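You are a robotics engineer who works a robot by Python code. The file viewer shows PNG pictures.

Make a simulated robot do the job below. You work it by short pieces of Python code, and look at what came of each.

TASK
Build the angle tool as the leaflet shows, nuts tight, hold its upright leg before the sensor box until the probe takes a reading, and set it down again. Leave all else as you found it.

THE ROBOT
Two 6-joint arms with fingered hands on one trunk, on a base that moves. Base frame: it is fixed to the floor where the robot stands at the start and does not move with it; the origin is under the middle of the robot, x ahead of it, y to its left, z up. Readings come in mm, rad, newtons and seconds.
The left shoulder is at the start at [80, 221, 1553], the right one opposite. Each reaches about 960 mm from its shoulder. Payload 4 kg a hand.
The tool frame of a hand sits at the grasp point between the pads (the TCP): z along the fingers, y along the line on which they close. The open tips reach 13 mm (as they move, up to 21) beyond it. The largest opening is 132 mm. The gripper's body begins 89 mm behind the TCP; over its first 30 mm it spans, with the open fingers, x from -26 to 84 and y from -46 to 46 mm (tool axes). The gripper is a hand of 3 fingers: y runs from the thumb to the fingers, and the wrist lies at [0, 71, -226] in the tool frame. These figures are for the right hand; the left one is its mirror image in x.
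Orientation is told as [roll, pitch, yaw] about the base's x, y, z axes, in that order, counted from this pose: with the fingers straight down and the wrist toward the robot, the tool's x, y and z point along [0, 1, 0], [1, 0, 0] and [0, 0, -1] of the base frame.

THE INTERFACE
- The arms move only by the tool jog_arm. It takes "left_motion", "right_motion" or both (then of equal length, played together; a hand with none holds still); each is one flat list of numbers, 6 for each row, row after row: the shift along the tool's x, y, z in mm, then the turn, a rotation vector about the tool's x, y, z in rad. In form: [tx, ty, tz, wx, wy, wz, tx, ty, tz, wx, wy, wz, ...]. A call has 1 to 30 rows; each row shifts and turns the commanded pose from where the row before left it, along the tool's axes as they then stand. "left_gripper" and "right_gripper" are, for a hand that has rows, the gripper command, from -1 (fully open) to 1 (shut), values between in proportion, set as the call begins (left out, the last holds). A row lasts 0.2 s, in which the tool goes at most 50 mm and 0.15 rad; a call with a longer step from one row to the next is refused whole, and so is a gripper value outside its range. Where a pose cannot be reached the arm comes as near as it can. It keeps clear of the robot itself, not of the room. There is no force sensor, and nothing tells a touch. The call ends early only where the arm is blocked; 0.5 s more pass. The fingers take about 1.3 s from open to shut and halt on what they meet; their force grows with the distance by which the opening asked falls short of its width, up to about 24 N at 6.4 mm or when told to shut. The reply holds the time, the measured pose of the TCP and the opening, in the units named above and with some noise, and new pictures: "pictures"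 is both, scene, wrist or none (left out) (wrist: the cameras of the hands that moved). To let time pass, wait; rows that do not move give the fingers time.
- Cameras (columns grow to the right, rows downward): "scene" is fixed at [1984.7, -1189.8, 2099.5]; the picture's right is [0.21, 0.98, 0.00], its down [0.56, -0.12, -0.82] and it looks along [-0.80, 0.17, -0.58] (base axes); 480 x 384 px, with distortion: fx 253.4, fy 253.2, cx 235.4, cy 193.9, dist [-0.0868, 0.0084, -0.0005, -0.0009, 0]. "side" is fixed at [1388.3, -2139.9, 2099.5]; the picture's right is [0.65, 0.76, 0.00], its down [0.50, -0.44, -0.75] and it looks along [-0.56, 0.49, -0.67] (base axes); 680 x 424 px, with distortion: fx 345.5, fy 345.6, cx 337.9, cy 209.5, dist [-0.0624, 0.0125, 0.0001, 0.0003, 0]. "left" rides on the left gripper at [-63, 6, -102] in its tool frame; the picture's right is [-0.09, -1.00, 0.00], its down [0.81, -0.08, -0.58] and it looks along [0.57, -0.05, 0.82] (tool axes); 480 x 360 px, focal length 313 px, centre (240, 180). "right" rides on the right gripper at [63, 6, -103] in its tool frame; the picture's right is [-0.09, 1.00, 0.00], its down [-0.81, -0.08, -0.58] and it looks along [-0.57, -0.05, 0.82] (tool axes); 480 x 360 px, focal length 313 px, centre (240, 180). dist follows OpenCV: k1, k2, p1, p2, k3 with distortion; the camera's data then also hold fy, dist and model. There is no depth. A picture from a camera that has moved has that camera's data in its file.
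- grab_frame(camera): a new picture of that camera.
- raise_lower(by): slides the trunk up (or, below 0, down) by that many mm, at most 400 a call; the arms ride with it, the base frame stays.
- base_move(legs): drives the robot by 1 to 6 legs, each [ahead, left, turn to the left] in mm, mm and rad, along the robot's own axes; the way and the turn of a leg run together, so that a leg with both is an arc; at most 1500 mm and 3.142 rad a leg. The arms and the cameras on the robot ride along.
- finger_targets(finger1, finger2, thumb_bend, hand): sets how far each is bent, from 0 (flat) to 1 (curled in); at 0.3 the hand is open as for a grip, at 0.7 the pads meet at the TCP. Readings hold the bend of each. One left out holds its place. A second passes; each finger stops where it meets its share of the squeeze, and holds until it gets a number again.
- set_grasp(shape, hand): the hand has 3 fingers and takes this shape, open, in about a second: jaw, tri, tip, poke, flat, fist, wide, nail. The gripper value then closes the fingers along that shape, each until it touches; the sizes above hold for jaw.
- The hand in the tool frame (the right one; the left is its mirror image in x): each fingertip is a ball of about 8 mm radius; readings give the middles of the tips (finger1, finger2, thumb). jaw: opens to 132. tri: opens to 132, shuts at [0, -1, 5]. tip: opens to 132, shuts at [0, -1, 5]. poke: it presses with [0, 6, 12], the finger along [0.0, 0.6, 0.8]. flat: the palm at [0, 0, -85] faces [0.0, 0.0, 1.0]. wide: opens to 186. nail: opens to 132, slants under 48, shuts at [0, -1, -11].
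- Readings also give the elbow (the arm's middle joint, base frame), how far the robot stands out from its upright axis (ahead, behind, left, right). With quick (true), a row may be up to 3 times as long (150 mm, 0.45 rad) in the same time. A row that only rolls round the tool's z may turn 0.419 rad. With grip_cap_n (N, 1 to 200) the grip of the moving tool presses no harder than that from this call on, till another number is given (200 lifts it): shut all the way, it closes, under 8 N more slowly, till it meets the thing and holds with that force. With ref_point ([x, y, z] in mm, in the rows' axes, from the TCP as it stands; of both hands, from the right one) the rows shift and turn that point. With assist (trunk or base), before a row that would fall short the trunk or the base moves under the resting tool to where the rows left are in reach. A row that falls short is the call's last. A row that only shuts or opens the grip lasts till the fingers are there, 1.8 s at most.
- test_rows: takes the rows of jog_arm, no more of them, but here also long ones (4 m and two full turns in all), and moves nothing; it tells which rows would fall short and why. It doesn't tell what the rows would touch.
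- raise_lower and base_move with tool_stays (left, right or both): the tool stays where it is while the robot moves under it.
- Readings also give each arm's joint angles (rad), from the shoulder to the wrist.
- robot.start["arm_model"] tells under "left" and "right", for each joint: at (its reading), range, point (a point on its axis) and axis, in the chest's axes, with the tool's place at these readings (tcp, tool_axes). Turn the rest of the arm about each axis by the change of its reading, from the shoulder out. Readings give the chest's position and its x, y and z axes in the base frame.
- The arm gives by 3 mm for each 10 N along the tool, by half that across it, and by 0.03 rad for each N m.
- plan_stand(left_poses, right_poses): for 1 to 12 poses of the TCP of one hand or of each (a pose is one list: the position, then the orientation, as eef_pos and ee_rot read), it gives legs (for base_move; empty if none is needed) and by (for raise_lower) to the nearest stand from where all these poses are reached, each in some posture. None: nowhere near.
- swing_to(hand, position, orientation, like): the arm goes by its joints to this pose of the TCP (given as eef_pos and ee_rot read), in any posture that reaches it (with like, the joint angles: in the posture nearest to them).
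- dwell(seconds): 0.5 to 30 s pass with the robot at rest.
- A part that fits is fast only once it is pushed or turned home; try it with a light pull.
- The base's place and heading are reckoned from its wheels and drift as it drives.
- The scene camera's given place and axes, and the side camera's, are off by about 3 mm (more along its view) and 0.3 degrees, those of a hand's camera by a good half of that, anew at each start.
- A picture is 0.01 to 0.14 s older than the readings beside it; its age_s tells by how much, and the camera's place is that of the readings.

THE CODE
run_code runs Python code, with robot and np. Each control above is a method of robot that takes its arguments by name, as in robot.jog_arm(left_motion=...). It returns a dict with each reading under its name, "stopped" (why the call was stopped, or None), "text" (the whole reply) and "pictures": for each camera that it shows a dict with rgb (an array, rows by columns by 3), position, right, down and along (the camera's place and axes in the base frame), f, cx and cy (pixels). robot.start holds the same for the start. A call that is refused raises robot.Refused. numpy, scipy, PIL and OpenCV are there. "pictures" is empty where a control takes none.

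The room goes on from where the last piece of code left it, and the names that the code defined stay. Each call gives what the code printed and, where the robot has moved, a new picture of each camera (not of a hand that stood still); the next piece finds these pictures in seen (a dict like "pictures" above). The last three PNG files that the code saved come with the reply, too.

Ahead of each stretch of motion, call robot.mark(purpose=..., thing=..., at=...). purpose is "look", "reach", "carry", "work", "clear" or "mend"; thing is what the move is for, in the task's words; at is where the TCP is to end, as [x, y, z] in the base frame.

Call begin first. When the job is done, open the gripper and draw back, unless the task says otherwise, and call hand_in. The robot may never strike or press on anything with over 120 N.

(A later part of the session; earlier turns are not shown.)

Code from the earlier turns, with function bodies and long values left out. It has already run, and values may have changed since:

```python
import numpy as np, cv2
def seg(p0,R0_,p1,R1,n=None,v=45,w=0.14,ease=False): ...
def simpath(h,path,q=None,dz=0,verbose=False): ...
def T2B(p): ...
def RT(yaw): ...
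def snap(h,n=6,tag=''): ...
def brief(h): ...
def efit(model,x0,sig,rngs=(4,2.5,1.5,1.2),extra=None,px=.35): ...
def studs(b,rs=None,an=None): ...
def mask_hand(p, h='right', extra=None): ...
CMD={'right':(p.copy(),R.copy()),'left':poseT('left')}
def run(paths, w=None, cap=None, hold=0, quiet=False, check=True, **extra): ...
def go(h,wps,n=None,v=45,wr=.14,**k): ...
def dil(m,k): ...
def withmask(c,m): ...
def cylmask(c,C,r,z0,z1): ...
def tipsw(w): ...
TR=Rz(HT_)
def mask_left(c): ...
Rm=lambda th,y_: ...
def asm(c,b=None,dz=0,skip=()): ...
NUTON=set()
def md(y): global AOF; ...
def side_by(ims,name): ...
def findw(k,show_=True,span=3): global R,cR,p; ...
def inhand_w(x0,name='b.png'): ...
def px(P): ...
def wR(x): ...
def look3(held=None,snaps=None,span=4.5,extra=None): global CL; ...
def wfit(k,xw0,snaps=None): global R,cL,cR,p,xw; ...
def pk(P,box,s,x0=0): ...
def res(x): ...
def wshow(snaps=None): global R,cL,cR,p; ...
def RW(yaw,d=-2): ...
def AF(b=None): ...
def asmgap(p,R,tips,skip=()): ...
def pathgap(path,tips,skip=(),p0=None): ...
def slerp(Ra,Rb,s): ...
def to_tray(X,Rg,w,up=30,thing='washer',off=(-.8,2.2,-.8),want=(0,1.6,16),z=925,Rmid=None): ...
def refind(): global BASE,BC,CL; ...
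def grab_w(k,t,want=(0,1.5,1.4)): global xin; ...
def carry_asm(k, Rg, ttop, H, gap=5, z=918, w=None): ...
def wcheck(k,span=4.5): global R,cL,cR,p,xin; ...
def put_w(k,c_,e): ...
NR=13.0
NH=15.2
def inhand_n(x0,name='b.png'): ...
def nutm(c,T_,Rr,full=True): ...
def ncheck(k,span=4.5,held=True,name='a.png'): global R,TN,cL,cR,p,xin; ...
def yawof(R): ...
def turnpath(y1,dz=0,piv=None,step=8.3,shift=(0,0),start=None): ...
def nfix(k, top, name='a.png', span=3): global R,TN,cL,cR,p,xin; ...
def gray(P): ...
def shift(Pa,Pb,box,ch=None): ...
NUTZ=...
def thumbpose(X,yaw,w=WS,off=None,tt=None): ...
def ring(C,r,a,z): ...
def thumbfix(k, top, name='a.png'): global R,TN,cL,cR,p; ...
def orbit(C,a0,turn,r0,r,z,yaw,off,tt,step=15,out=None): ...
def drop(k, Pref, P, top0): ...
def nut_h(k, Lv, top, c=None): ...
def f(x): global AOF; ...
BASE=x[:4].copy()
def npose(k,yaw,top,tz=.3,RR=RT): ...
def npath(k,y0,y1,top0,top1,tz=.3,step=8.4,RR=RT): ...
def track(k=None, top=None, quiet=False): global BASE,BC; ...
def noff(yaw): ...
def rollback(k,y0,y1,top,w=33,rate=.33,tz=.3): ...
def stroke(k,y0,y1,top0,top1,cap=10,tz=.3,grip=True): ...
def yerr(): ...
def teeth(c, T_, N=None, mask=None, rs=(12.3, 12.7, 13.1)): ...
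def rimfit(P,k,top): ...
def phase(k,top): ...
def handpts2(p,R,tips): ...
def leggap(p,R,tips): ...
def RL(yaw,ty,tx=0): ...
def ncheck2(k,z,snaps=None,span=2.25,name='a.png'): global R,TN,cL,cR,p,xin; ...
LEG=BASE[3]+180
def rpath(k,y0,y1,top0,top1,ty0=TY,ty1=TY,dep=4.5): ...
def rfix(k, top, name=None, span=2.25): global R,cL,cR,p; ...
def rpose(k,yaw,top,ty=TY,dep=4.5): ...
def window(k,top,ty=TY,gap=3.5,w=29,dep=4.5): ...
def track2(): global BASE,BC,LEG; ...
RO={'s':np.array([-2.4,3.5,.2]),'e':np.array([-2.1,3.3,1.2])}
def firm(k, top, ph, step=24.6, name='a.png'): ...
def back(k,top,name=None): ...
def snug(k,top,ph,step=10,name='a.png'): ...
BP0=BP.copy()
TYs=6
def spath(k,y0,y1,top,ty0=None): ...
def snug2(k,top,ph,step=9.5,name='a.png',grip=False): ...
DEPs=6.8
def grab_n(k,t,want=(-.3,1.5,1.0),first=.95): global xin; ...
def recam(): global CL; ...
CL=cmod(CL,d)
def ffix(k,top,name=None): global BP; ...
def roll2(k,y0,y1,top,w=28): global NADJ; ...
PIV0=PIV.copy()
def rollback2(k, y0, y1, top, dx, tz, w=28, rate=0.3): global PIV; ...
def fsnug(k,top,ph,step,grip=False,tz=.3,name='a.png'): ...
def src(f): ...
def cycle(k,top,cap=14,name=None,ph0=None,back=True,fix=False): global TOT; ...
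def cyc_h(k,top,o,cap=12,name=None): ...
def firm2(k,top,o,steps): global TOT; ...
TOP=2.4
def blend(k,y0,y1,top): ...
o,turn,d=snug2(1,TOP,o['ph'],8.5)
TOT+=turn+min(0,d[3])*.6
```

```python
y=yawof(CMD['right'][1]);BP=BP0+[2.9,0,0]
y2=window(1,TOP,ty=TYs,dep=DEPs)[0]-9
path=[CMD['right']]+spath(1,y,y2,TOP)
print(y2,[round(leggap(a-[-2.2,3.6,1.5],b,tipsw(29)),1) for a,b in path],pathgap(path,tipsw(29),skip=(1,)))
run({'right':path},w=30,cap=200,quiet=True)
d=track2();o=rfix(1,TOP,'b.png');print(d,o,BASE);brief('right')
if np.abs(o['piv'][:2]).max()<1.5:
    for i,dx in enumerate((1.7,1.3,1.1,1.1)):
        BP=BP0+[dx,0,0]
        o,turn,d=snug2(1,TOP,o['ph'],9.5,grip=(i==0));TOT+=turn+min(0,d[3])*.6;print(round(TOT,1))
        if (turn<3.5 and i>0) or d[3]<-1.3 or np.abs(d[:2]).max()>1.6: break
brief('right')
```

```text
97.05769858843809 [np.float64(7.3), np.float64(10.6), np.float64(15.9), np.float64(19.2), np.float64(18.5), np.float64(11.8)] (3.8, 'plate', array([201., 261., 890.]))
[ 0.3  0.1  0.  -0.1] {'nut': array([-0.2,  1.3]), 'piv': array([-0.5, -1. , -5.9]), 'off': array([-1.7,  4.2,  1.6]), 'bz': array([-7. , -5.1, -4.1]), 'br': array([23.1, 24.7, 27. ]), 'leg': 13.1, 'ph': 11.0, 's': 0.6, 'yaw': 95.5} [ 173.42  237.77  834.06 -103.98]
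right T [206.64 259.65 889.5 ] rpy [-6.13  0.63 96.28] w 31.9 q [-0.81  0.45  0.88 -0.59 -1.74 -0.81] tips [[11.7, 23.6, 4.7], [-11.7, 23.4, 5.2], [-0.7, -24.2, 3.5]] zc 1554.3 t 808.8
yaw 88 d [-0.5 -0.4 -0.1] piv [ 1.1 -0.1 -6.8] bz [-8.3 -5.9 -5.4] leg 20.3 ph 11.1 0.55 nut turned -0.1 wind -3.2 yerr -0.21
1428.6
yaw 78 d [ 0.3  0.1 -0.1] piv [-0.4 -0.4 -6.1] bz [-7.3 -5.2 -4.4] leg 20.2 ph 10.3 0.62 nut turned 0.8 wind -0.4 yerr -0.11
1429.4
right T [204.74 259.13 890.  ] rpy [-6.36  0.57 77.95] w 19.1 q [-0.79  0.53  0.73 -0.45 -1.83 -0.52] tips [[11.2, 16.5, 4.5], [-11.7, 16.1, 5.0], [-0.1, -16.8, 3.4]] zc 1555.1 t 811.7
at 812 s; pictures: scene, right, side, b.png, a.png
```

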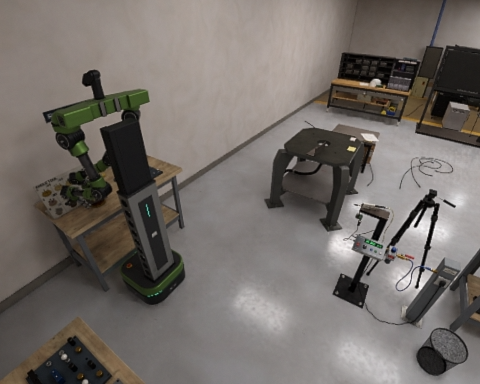

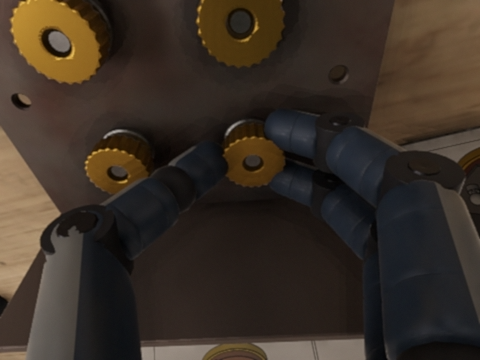

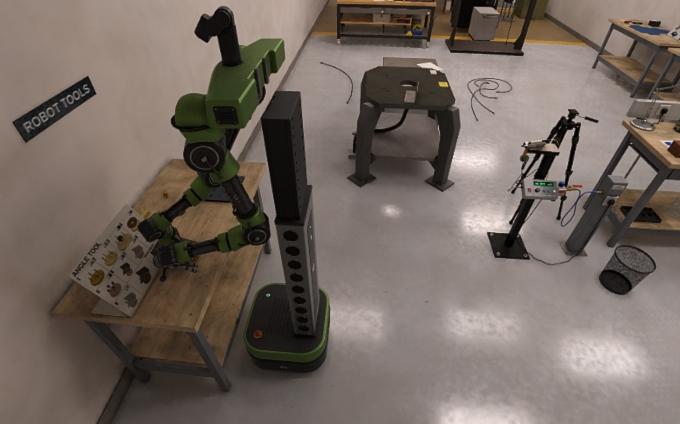

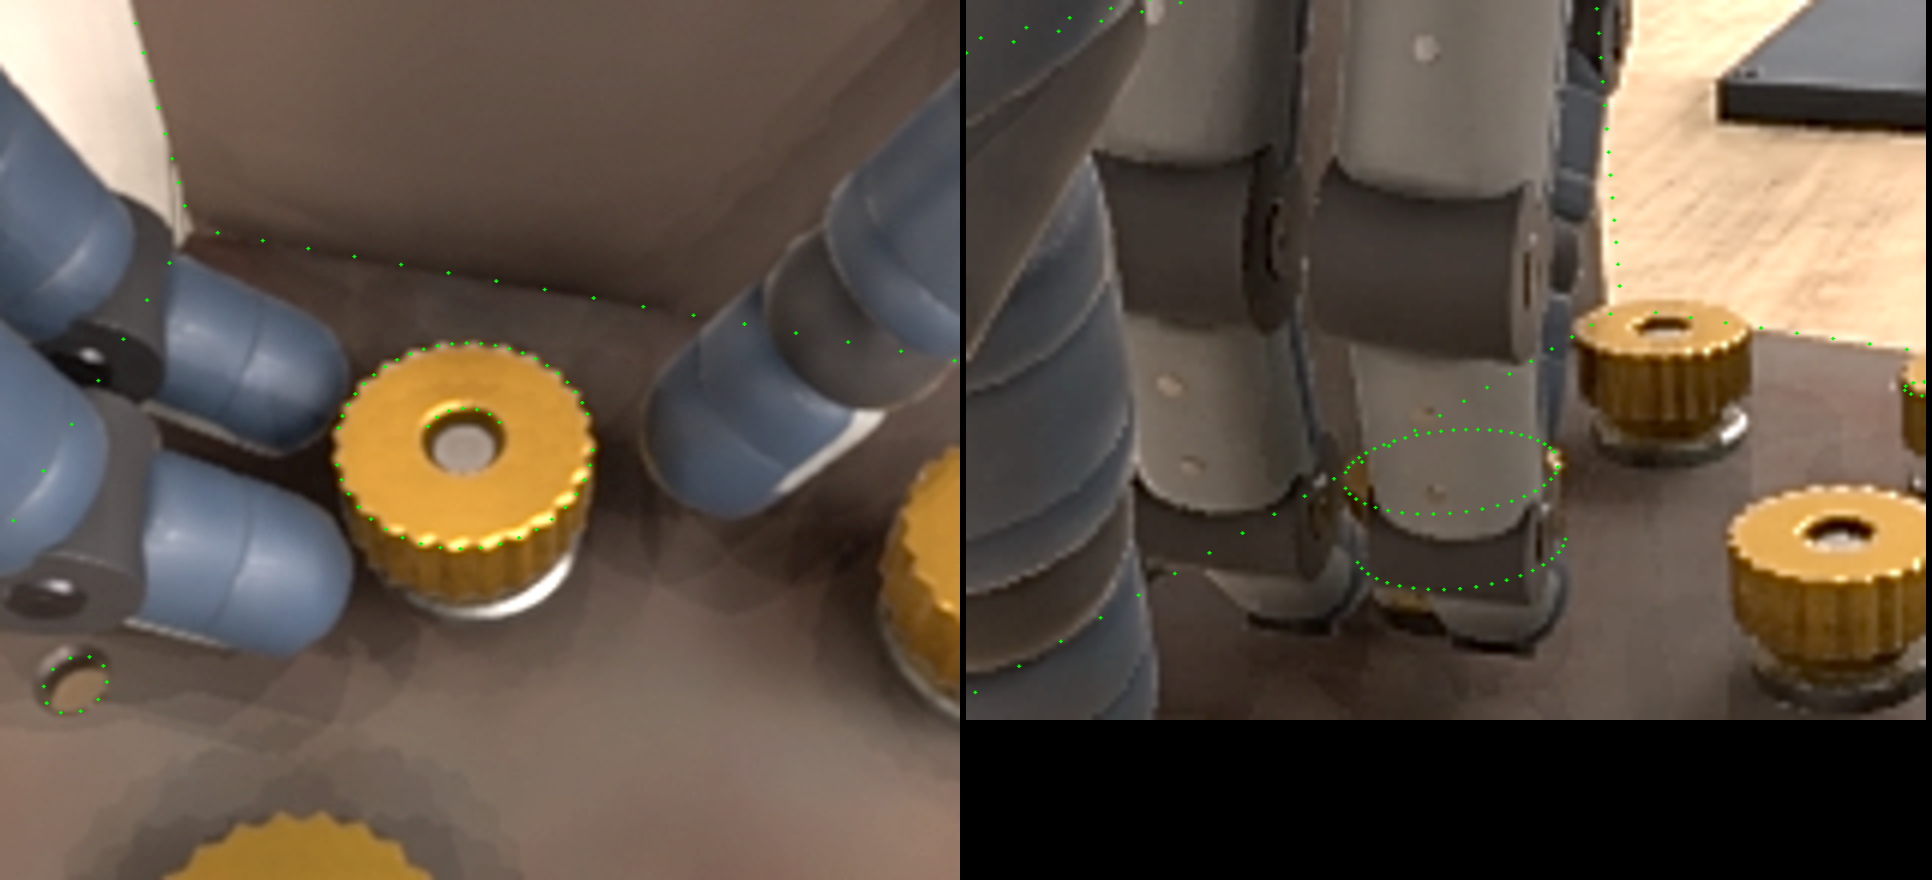

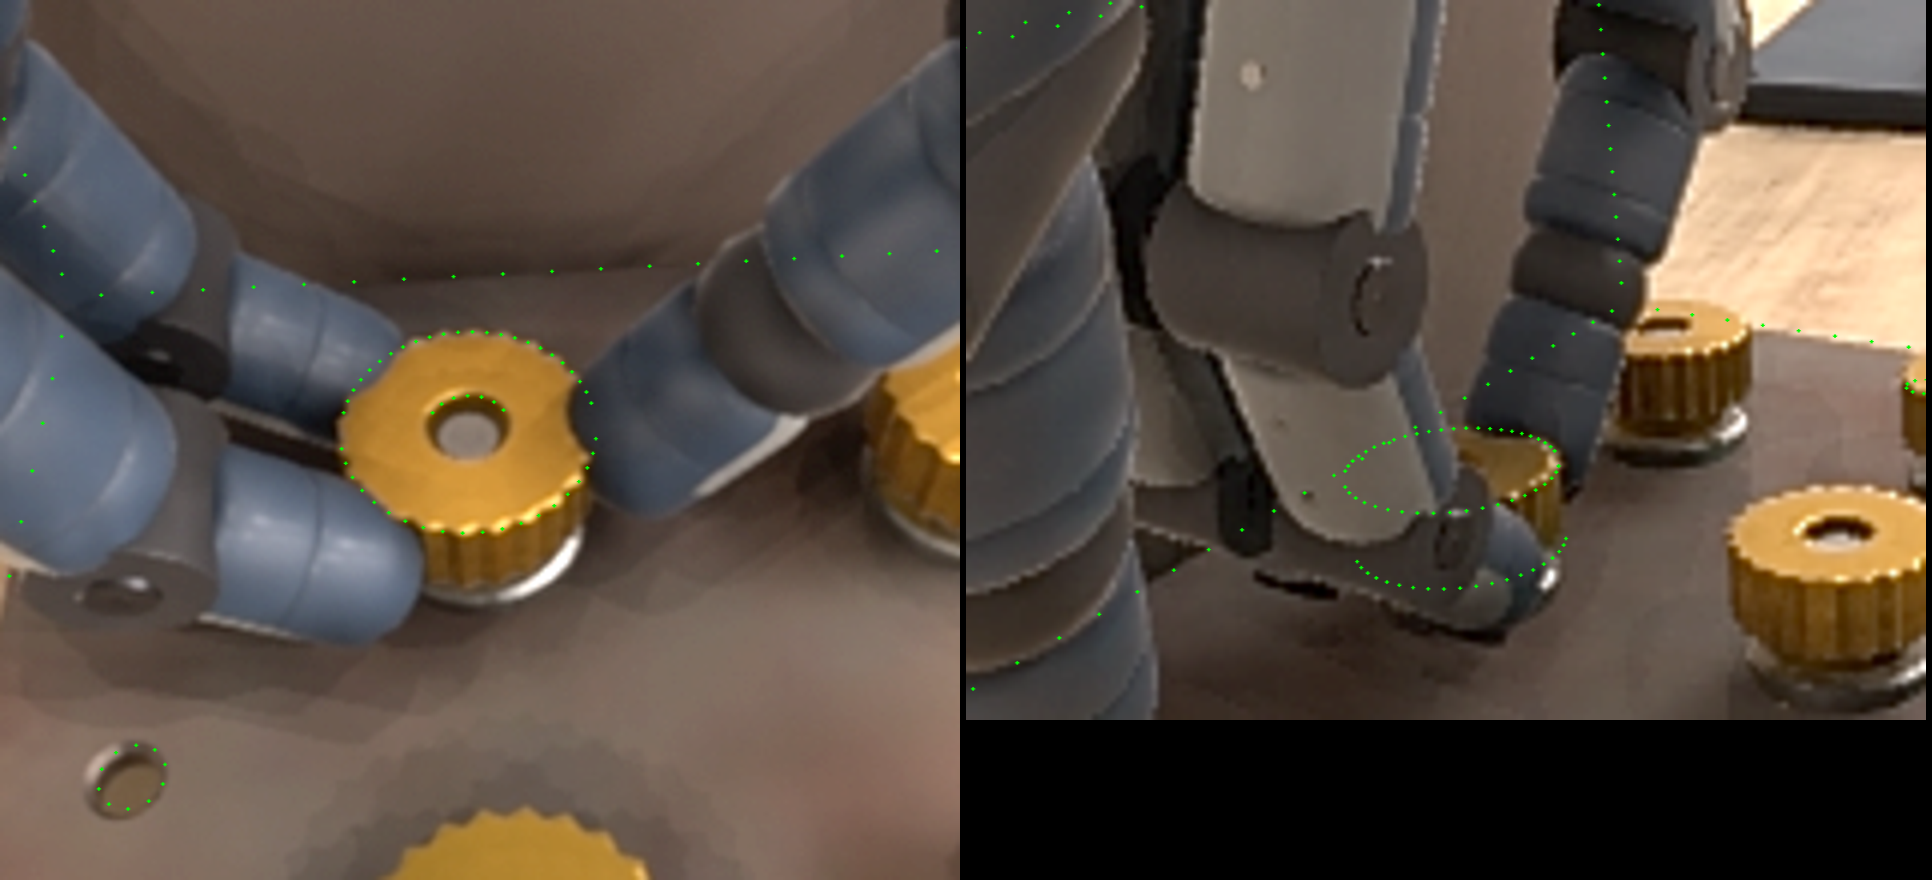

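```python
for i,dx in enumerate((1.4,1.6)):
    BP=BP0+[dx,0,0]
    o,turn,d=snug2(1,TOP,o['ph'],9.5);TOT+=turn+min(0,d[3])*.6;print(round(TOT,1))
    if d[3]<-1.0 or np.abs(d[:2]).max()>1.4: break
brief('right')
```

```text
yaw 69 d [ 0.3 -0.1 -0.2] piv [-1.2  0.1 -6.2] bz [-6.9 -5.1 -4.5] leg 15.0 ph 8.5 0.65 nut turned 1.8 wind 2.5 yerr -0.06
1431.0
yaw 59 d [ 2.1 -0.8 -0.3] piv [-3.2  1.6 -5.7] bz [-6.1 -4.6 -2.7] leg 10.7 ph 7.2 0.72 nut turned 1.3 wind 4.5 yerr 0.04
1432.2
right T [204.39 259.2  889.1 ] rpy [-6.36  0.74 59.1 ] w 19.1 q [-0.76  0.63  0.56 -0.27 -1.86 -0.22] tips [[11.4, 13.4, 3.8], [-12.3, 17.9, 4.9], [0.1, -15.6, 1.9]] zc 1554.6 t 813.7
at 814 s; pictures: scene, right, side, a.png
```

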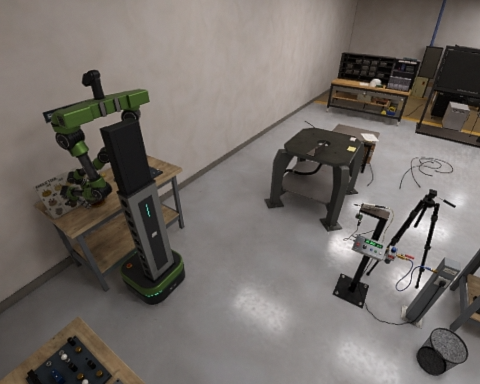

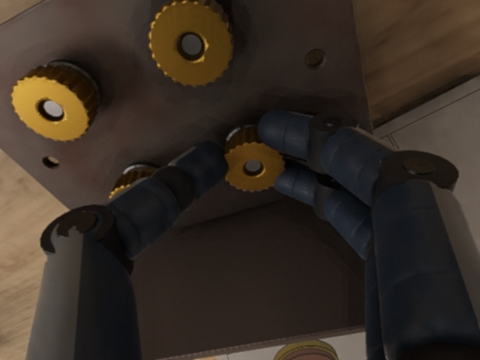

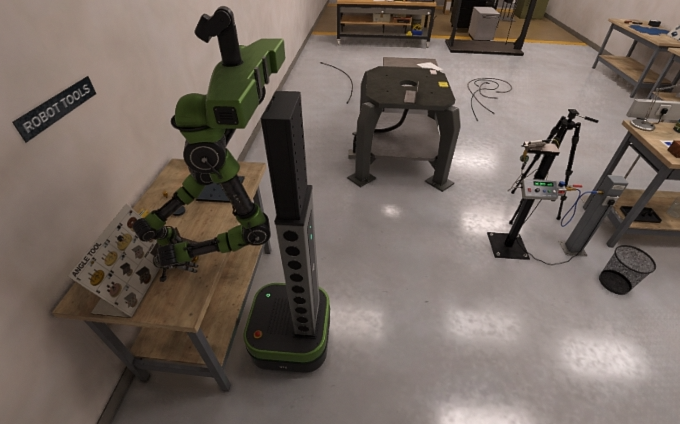

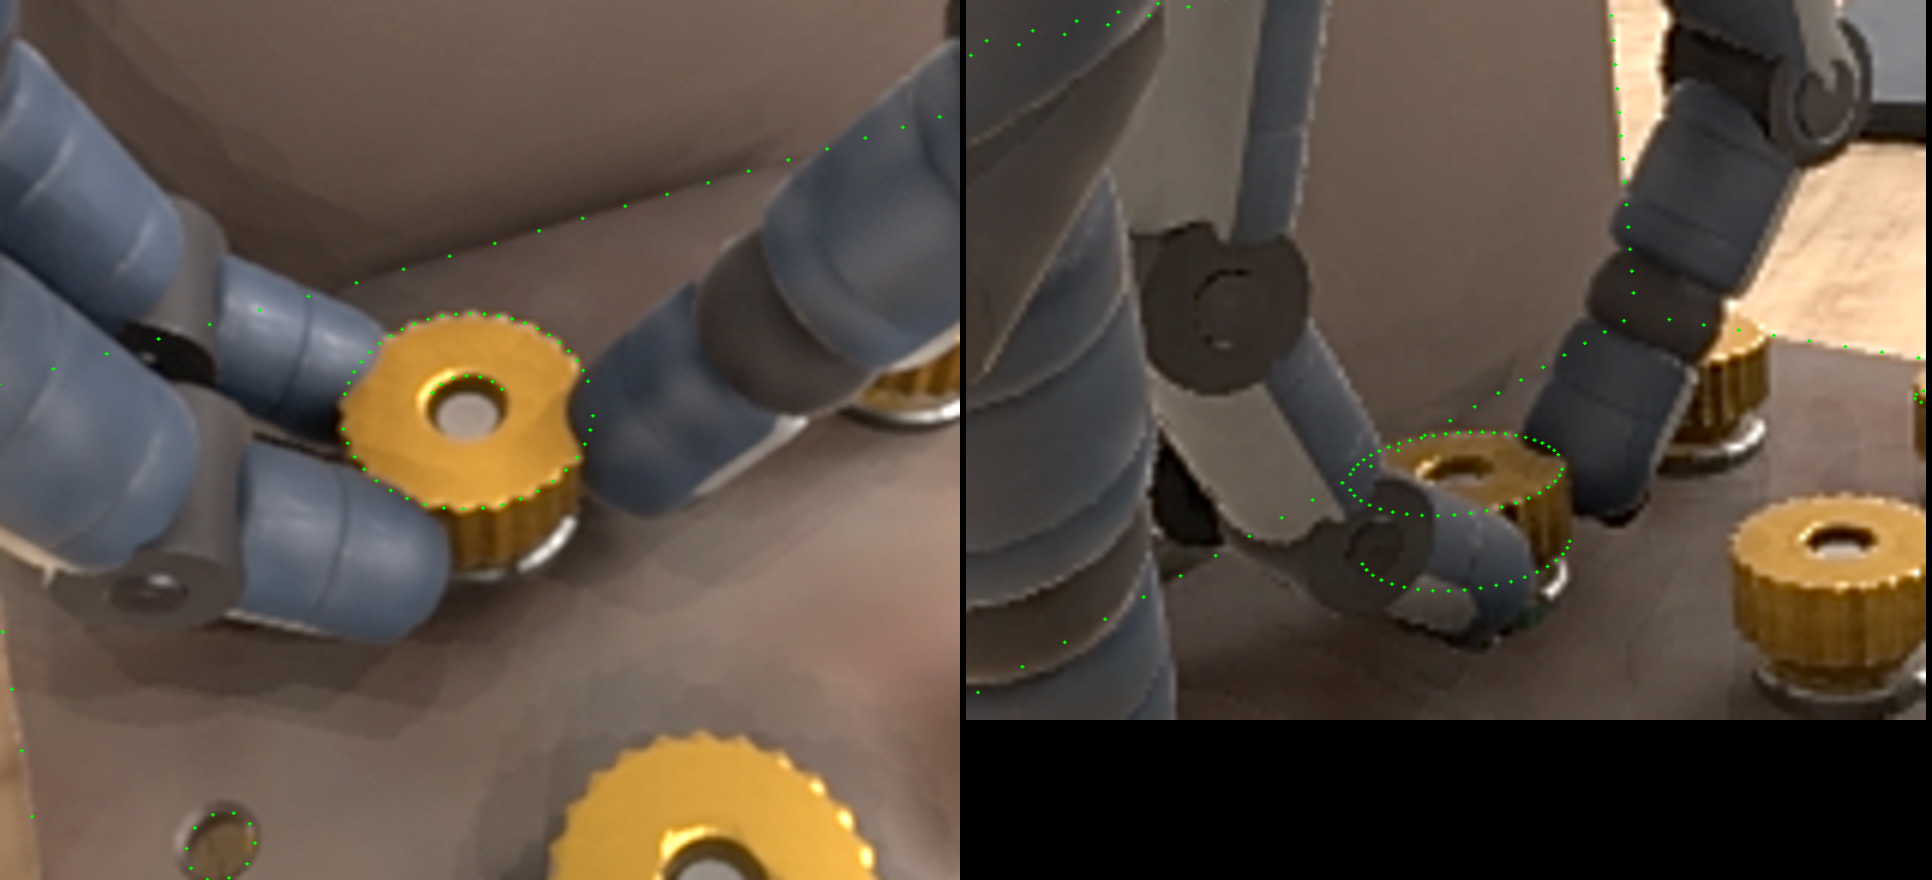

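```python
print(BASE,LEG)
y=yawof(CMD['right'][1]);BP=BP0.copy();PIV=PIV0+[3.2,0,0];NADJ=np.array([.0,1.4,.3])
pa,Ra=rpose(1,LEG+2,TOP,3,5.5)
pt,Rt=npose(2,118,2.5,.3)
path=[CMD['right']]+spath(1,y,LEG-6,TOP)+[(pa,Ra)]+seg(pa,Ra,pa+[0,0,22],RT(LEG+8),n=1)
path+=seg(*path[-1],pt+[0,0,22],RT(112),n=4)+seg(pt+[0,0,22],RT(112),pt+[0,0,11],Rt,n=1)
print([round(leggap(a-[-2.2,3.6,1.5],b,tipsw(32)),1) for a,b in path]);print(pathgap(path,tipsw(32),skip=(1,)),pathgap(path[5:],tipsw(32),p0=path[4]))
print([float(m) for m in simpath('right',[(T2B(a),TR@b) for a,b in path+[(pt,Rt)]+npath(2,118,66,2.5,2.5)])[0]])
print([pathgap([b],tipsw(24),skip=(2,),p0=b)[:2] for b in npath(2,118,66,2.5,2.5)])
```

```text
[ 175.62  236.86  834.06 -104.58] 75.41938904058034
[np.float64(8.7), np.float64(11.8), np.float64(15.9), np.float64(19.7), np.float64(23.1), np.float64(29.8), np.float64(35.8), np.float64(41.9), np.float64(48.4), np.float64(42.5)]
(3.8, 'plate', array([203., 260., 891.])) (5.0, 's2', array([158., 274., 903.]))
[0.16, 0.16, 0.17, 0.19, 0.12, 0.13, 0.16, 0.18, 0.22, 0.3, 0.33, 0.27, 0.22, 0.17, 0.13, 0.1, 0.07, 0.05]
[(6.4, 'plate'), (6.5, 'plate'), (6.5, 'plate'), (6.5, 'plate'), (6.6, 'plate'), (6.4, 's3'), (6.6, 'plate')]
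at 814 s; pictures: none, as the robot has not moved
```

```python
robot.mark(purpose='reach',thing='knurled nut (near left)',at=list(T2B(pt)))
run({'right':path},w=32,cap=200)
d=track2();o=ffix(2,2.5,'b.png');print(d,o,BASE)
```

```text
right T [159.73 271.5  902.3 ] rpy [  0.29   0.86 117.42] w 30.9 q [-0.89  0.34  1.08 -0.65 -1.72 -1.16] tips [[11.8, 23.5, 5.1], [-12.4, 23.7, 6.0], [-0.4, -25.3, 2.8]] zc 1555.2 t 817.2
[-0.1  0.5  0.  -0. ] {'nut': array([-0.8,  0.3]), 'piv': array([ 0.1, -0.5,  6.6]), 'off': array([-2.1,  3.7,  0.9]), 'bz': array([6. , 5. , 8.9]), 'br': array([23.2, 26.2, 27.6]), 'leg': ('plate', 16.3), 'ph': 7.9, 's': 0.65, 'yaw': 117.2} [ 175.54  237.04  834.06 -104.6 ]
at 817 s; pictures: scene, right, side, b.png
```

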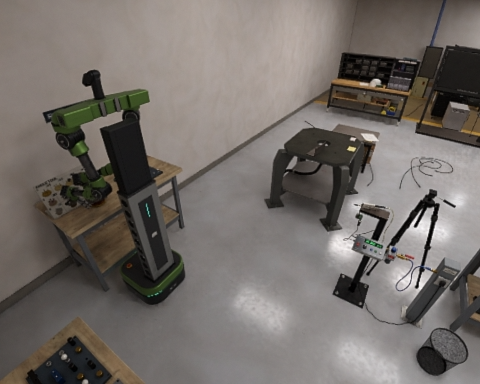

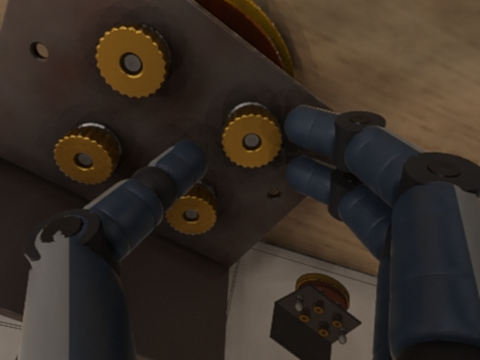

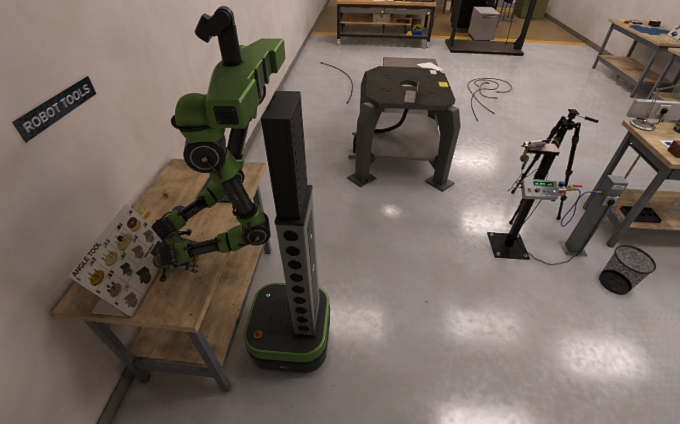

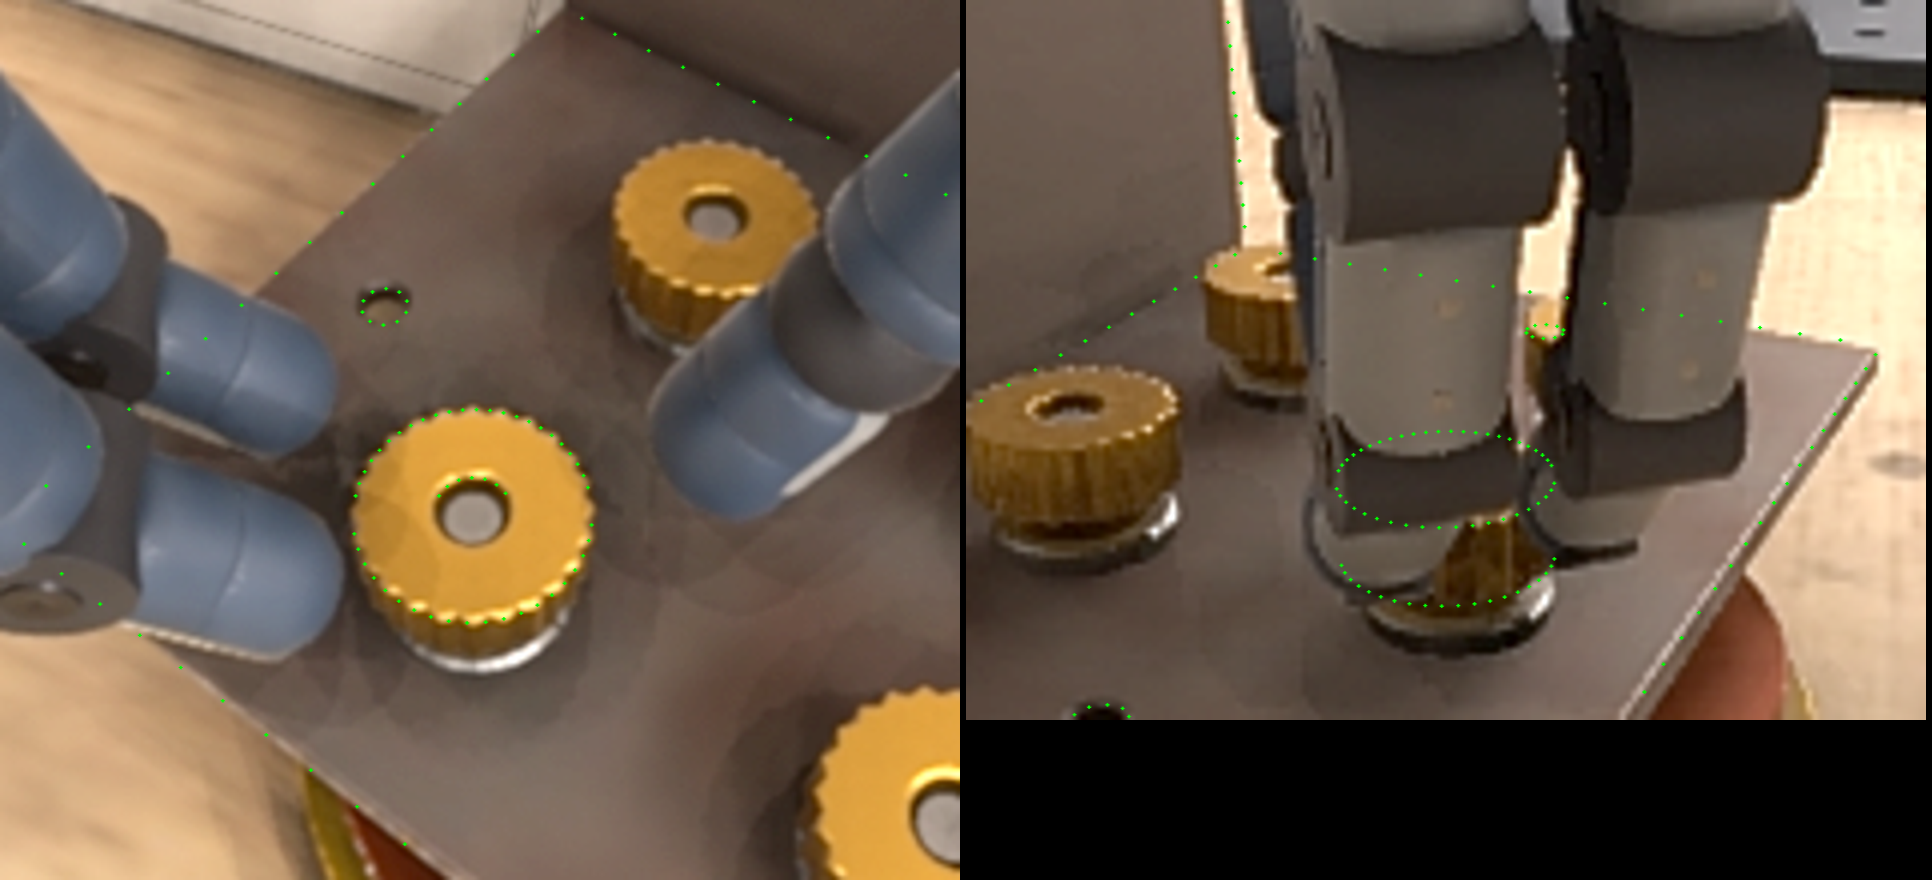

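```python
NADJ=NADJ+[-.3,0,-1.2]
pt,Rt=npose(2,118,2.5,.3);go('right',[(pt,Rt)],n=[1],quiet=True)
d=track2();o=ffix(2,2.5,'b.png');print(d,o);xh=RT(118)[:,0];print('nut offset',3.2-o['piv']@xh)
TOT=1396;B0=BASE.copy()
if np.abs(o['piv'][:2]).max()<1.3 and -7.5<o['piv'][2]<-4.5:
    robot.mark(purpose='work',thing='knurled nut (near left): tighten',at=list(T2B(pt)))
    for i,dx in enumerate((3.2,2.3,1.5)):
        PIV=PIV0+[dx,0,0]
        o,turn,d=fsnug(2,2.5,o['ph'],10,grip=(i==0));turn=(turn+2)%15-2;TOT+=turn+min(0,d[3])*.6;print(round(TOT,1),turn)
        if d[3]<-1.3 or np.abs(d[:2]).max()>1.6: break
brief('right');print(BASE-B0)
```

```text
[-0.9  5.5  0.  -0.1] {'nut': array([-0.5, -0.4]), 'piv': array([-1.4, -0.8, -4.5]), 'off': array([-0.5, -0.6, -0.1]), 'bz': array([-5.1, -6.2, -2.4]), 'br': array([24.2, 25.7, 27.1]), 'leg': ('plate', 5.1), 'ph': 8.2, 's': 0.65, 'yaw': 117.5}
nut offset 1.58829611976879
right T [159.5  272.42 889.9 ] rpy [  0.29   0.86 117.42] w 30.9 q [-0.89  0.35  1.03 -0.64 -1.69 -1.13] tips [[11.8, 23.5, 5.1], [-12.4, 23.7, 6.0], [-0.4, -25.3, 2.8]] zc 1555.2 t 817.9
[0. 0. 0. 0.]
at 818 s; pictures: scene, right, side, b.png
```

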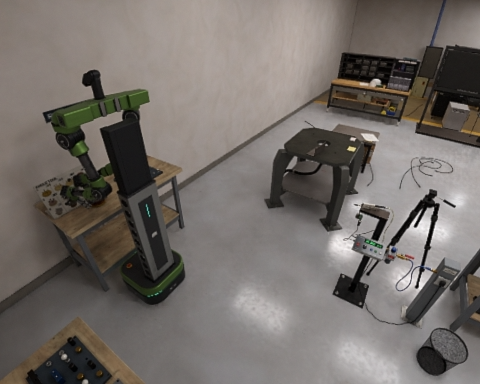

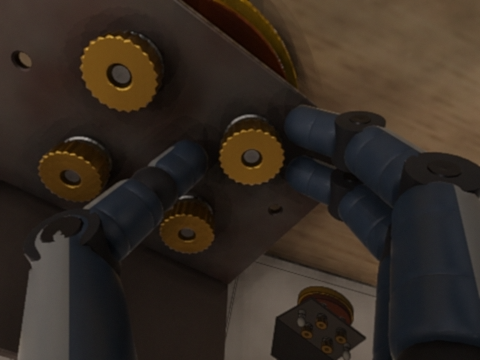

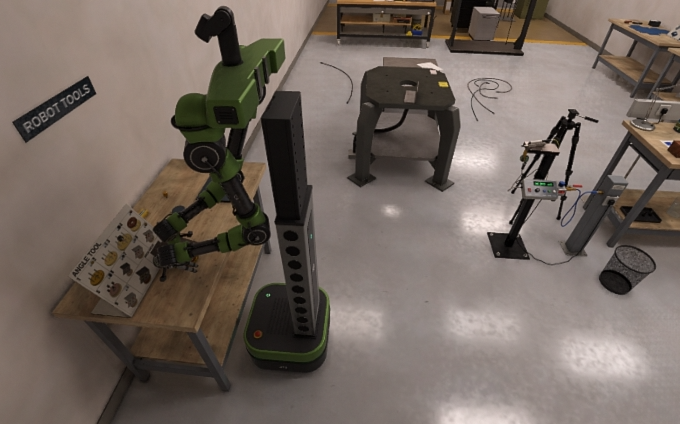

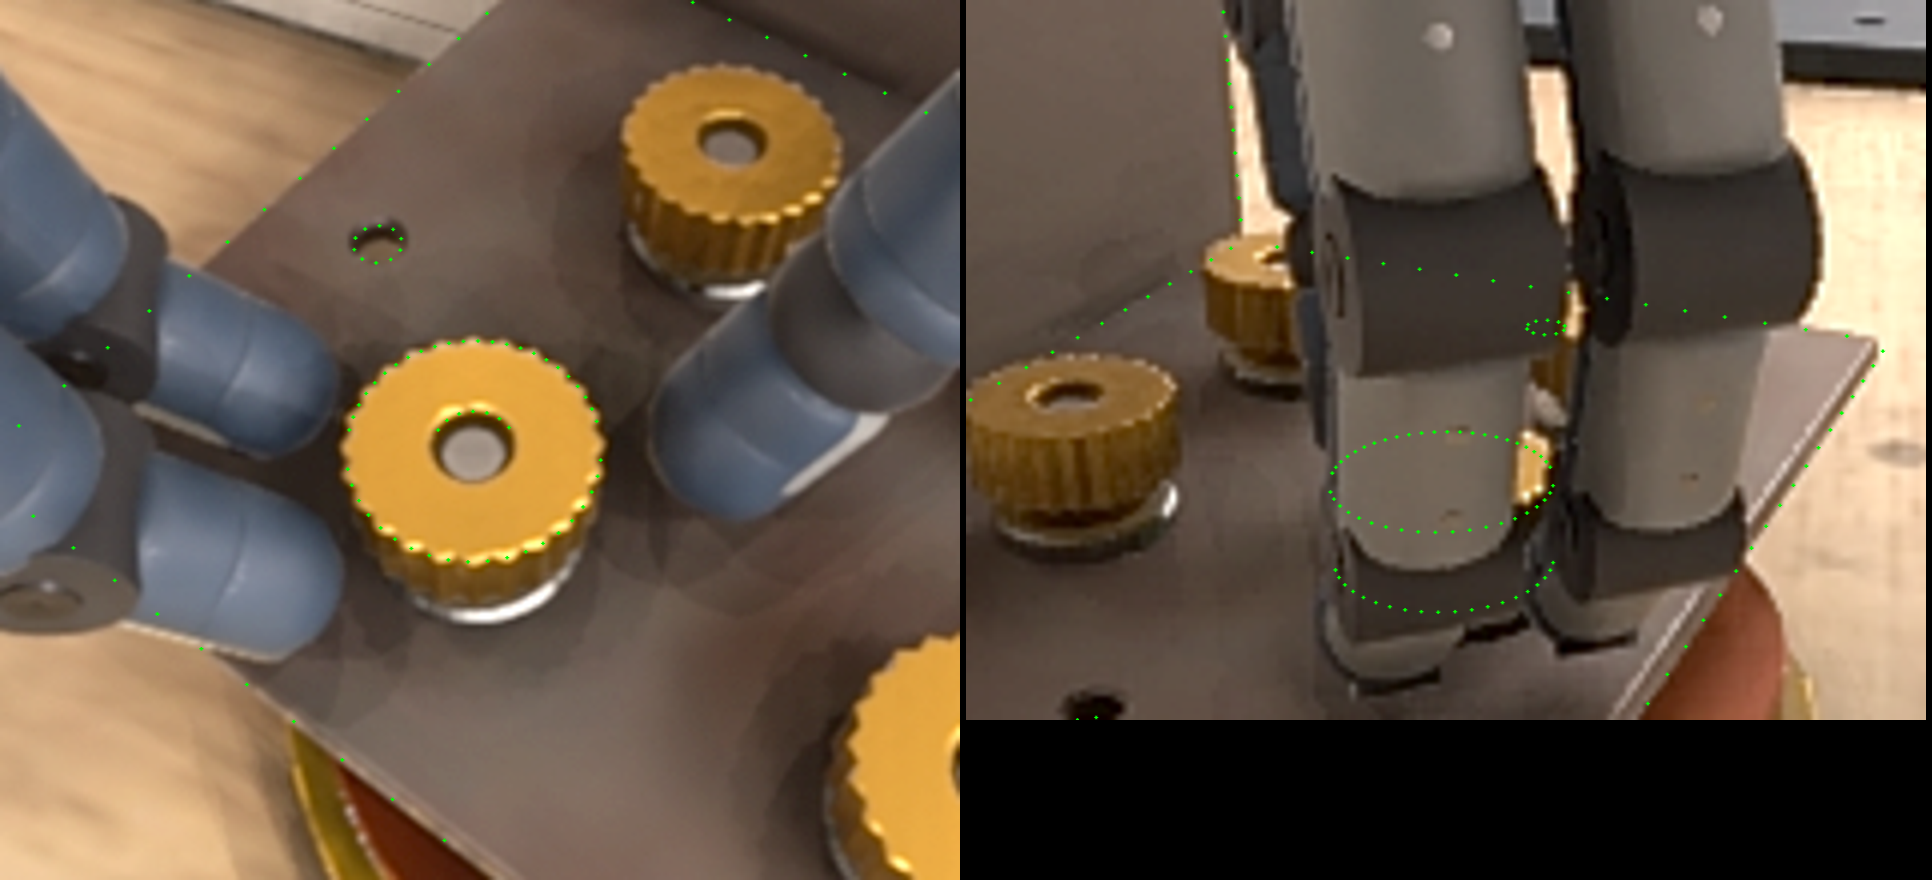

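```python
BASE=np.array([175.54,237.04,834.06,-104.6]);BC=BASE[:3].copy();LEG=BASE[3]+180
def track2():
    global BASE,BC,LEG
    B0=BASE.copy();Lv=snap('left',8);m=mask_left(CL)|dil(mask_hand(Lv),1)
    for j in NUTON: m=m|dil(cylmask(CL,np.r_[studs(BASE)[j][:2],NUTZ[j]],NR,-NH,1),4)
    c=withmask(dict(CL,img=Lv),m);f=lambda b:asm(c,b)
    x,sd,q=efit(f,B0,(2,1,0,1.5),(3.5,2.5,1.5,1));d=x-B0
    BASE=B0+d*([.6,.35,0,.6] if np.abs(d[:2]).max()<1.6 else [1,.6,0,1]);BC=BASE[:3].copy();LEG=BASE[3]+180
    if q[0]>.35 or q[1]<90: print('  (poor track',q,')')
    return d.round(1)
d=track2();o=ffix(2,2.5,'b.png');print(d,o);print('nut offset',3.2-o['piv']@xh)
```

```text
[-0.6  0.2  0.  -1.1] {'nut': array([-0.8, -0. ]), 'piv': array([-0.5, -0.5, -6.1]), 'off': array([-1.8,  3.9,  1.5]), 'bz': array([-6.8, -7.7, -3.9]), 'br': array([23.6, 26.2, 27.3]), 'leg': ('plate', 3.6), 'ph': 8.0, 's': 0.65, 'yaw': 116.7}
nut offset 2.5237904221775915
at 818 s; pictures: b.png
```

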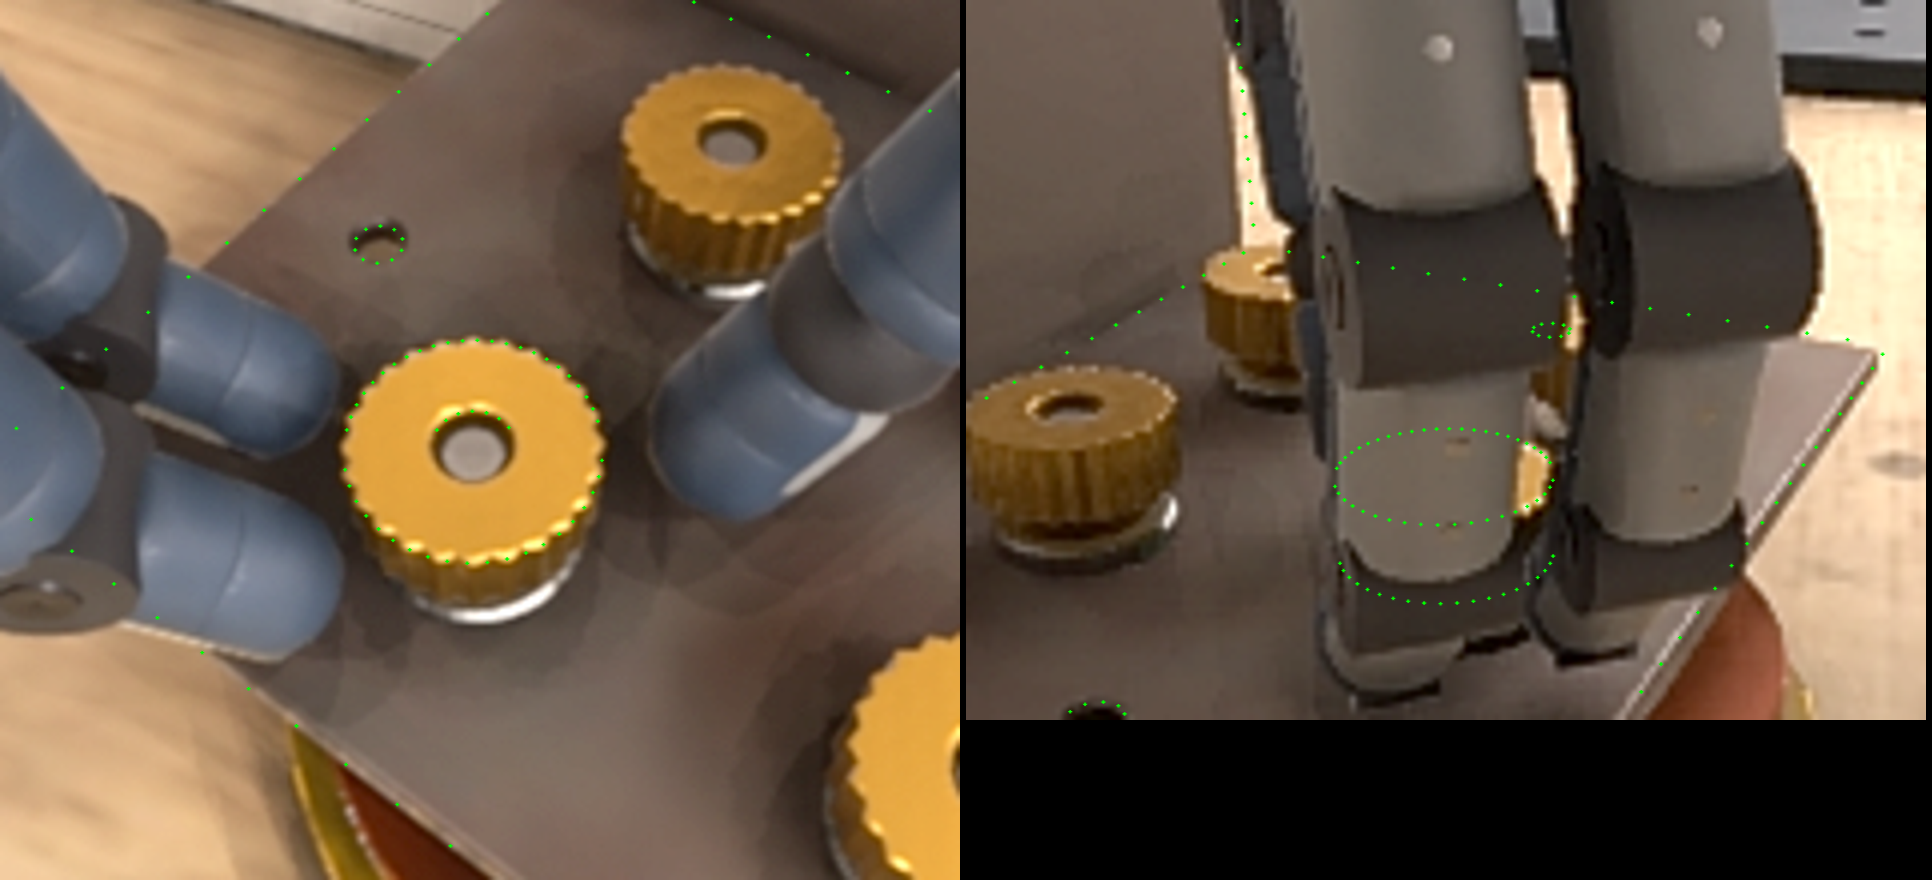

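```python
BASE=np.array([175.54,237.04,834.06,-104.6]);BC=BASE[:3].copy();LEG=BASE[3]+180
def track2():
    global BASE,BC,LEG
    B0=BASE.copy();Lv=snap('left',8);m=mask_left(CL)|dil(mask_hand(Lv),2)
    for j in NUTON: m=m|dil(cylmask(CL,np.r_[studs(BASE)[j][:2],NUTZ[j]],NR,-NH,1),4)
    c=withmask(dict(CL,img=Lv),m);f=lambda b:asm(c,b);best=None
    for s_ in ([0,0,0,0],[0,0,0,-1.2],[-1.2,0,0,-.6],[1.2,0,0,-.6]):
        x,sd,q=efit(f,B0+s_,(2,1,0,1.5),(2,1.5,1));sc=q[1]*(1-q[0])
        if best is None or sc>best[0]+2: best=(sc,x,q)
    _,x,q=best;d=x-B0
    BASE=B0+d*([.6,.35,0,.6] if np.abs(d[:2]).max()<1.6 else [1,.6,0,1]);BC=BASE[:3].copy();LEG=BASE[3]+180
    if q[0]>.35 or q[1]<90: print('  (poor track',q,')')
    return d.round(1)
d=track2();o=ffix(2,2.5);print(d,o)
TOT=1396;B0=BASE.copy()
robot.mark(purpose='work',thing='knurled nut (near left): tighten',at=list(T2B(pt)))
for i,dx in enumerate((3.9,3.2)):
    PIV=PIV0+[dx,0,0]
    o,turn,d=fsnug(2,2.5,o['ph'],10,grip=(i==0));turn=(turn+2)%15-2;TOT+=turn+min(0,d[3])*.6;print(round(TOT,1),turn)
    if d[3]<-1.3 or np.abs(d[:2]).max()>1.6: break
brief('right');print(BASE-B0)
```

```text
[ 0.1  0.   0.  -0.6] {'nut': array([-0.8,  0.1]), 'piv': array([-0.5, -0.5, -6.1]), 'off': array([-2.1,  3.9,  1.5]), 'bz': array([-6.8, -7.7, -3.9]), 'br': array([23.6, 26.2, 27.3]), 'leg': ('plate', 3.6), 'ph': 7.9, 's': 0.65, 'yaw': 116.9}
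yaw 108 d [-0.3  0.5 -0.1] piv [-0.6 -0.8 -7.1] bz [-7.6 -7.  -5.4] ('plate', 3.7) ph 6.1 0.61 nut turned 1.8 wind -4.4 yerr 0.08
1397.7 1.8000000000000007
yaw 98 d [-0.2  0.4  0.1] piv [-0.7 -0.5 -6.5] bz [-6.7 -6.5 -4.9] ('plate', 4.6) ph 14.1 0.64 nut turned 7.0 wind -3.6 yerr 0.12
1404.7 7.0
right T [159.6  270.37 887.7 ] rpy [ 0.4   0.63 98.12] w 17.0 q [-0.87  0.43  0.92 -0.53 -1.82 -0.85] tips [[12.2, 17.1, 4.8], [-12.0, 13.5, 4.5], [-0.5, -16.4, 3.2]] zc 1555.3 t 820.4
[-0.33  0.29  0.    0.03]
at 820 s; pictures: scene, right, side, a.png
```

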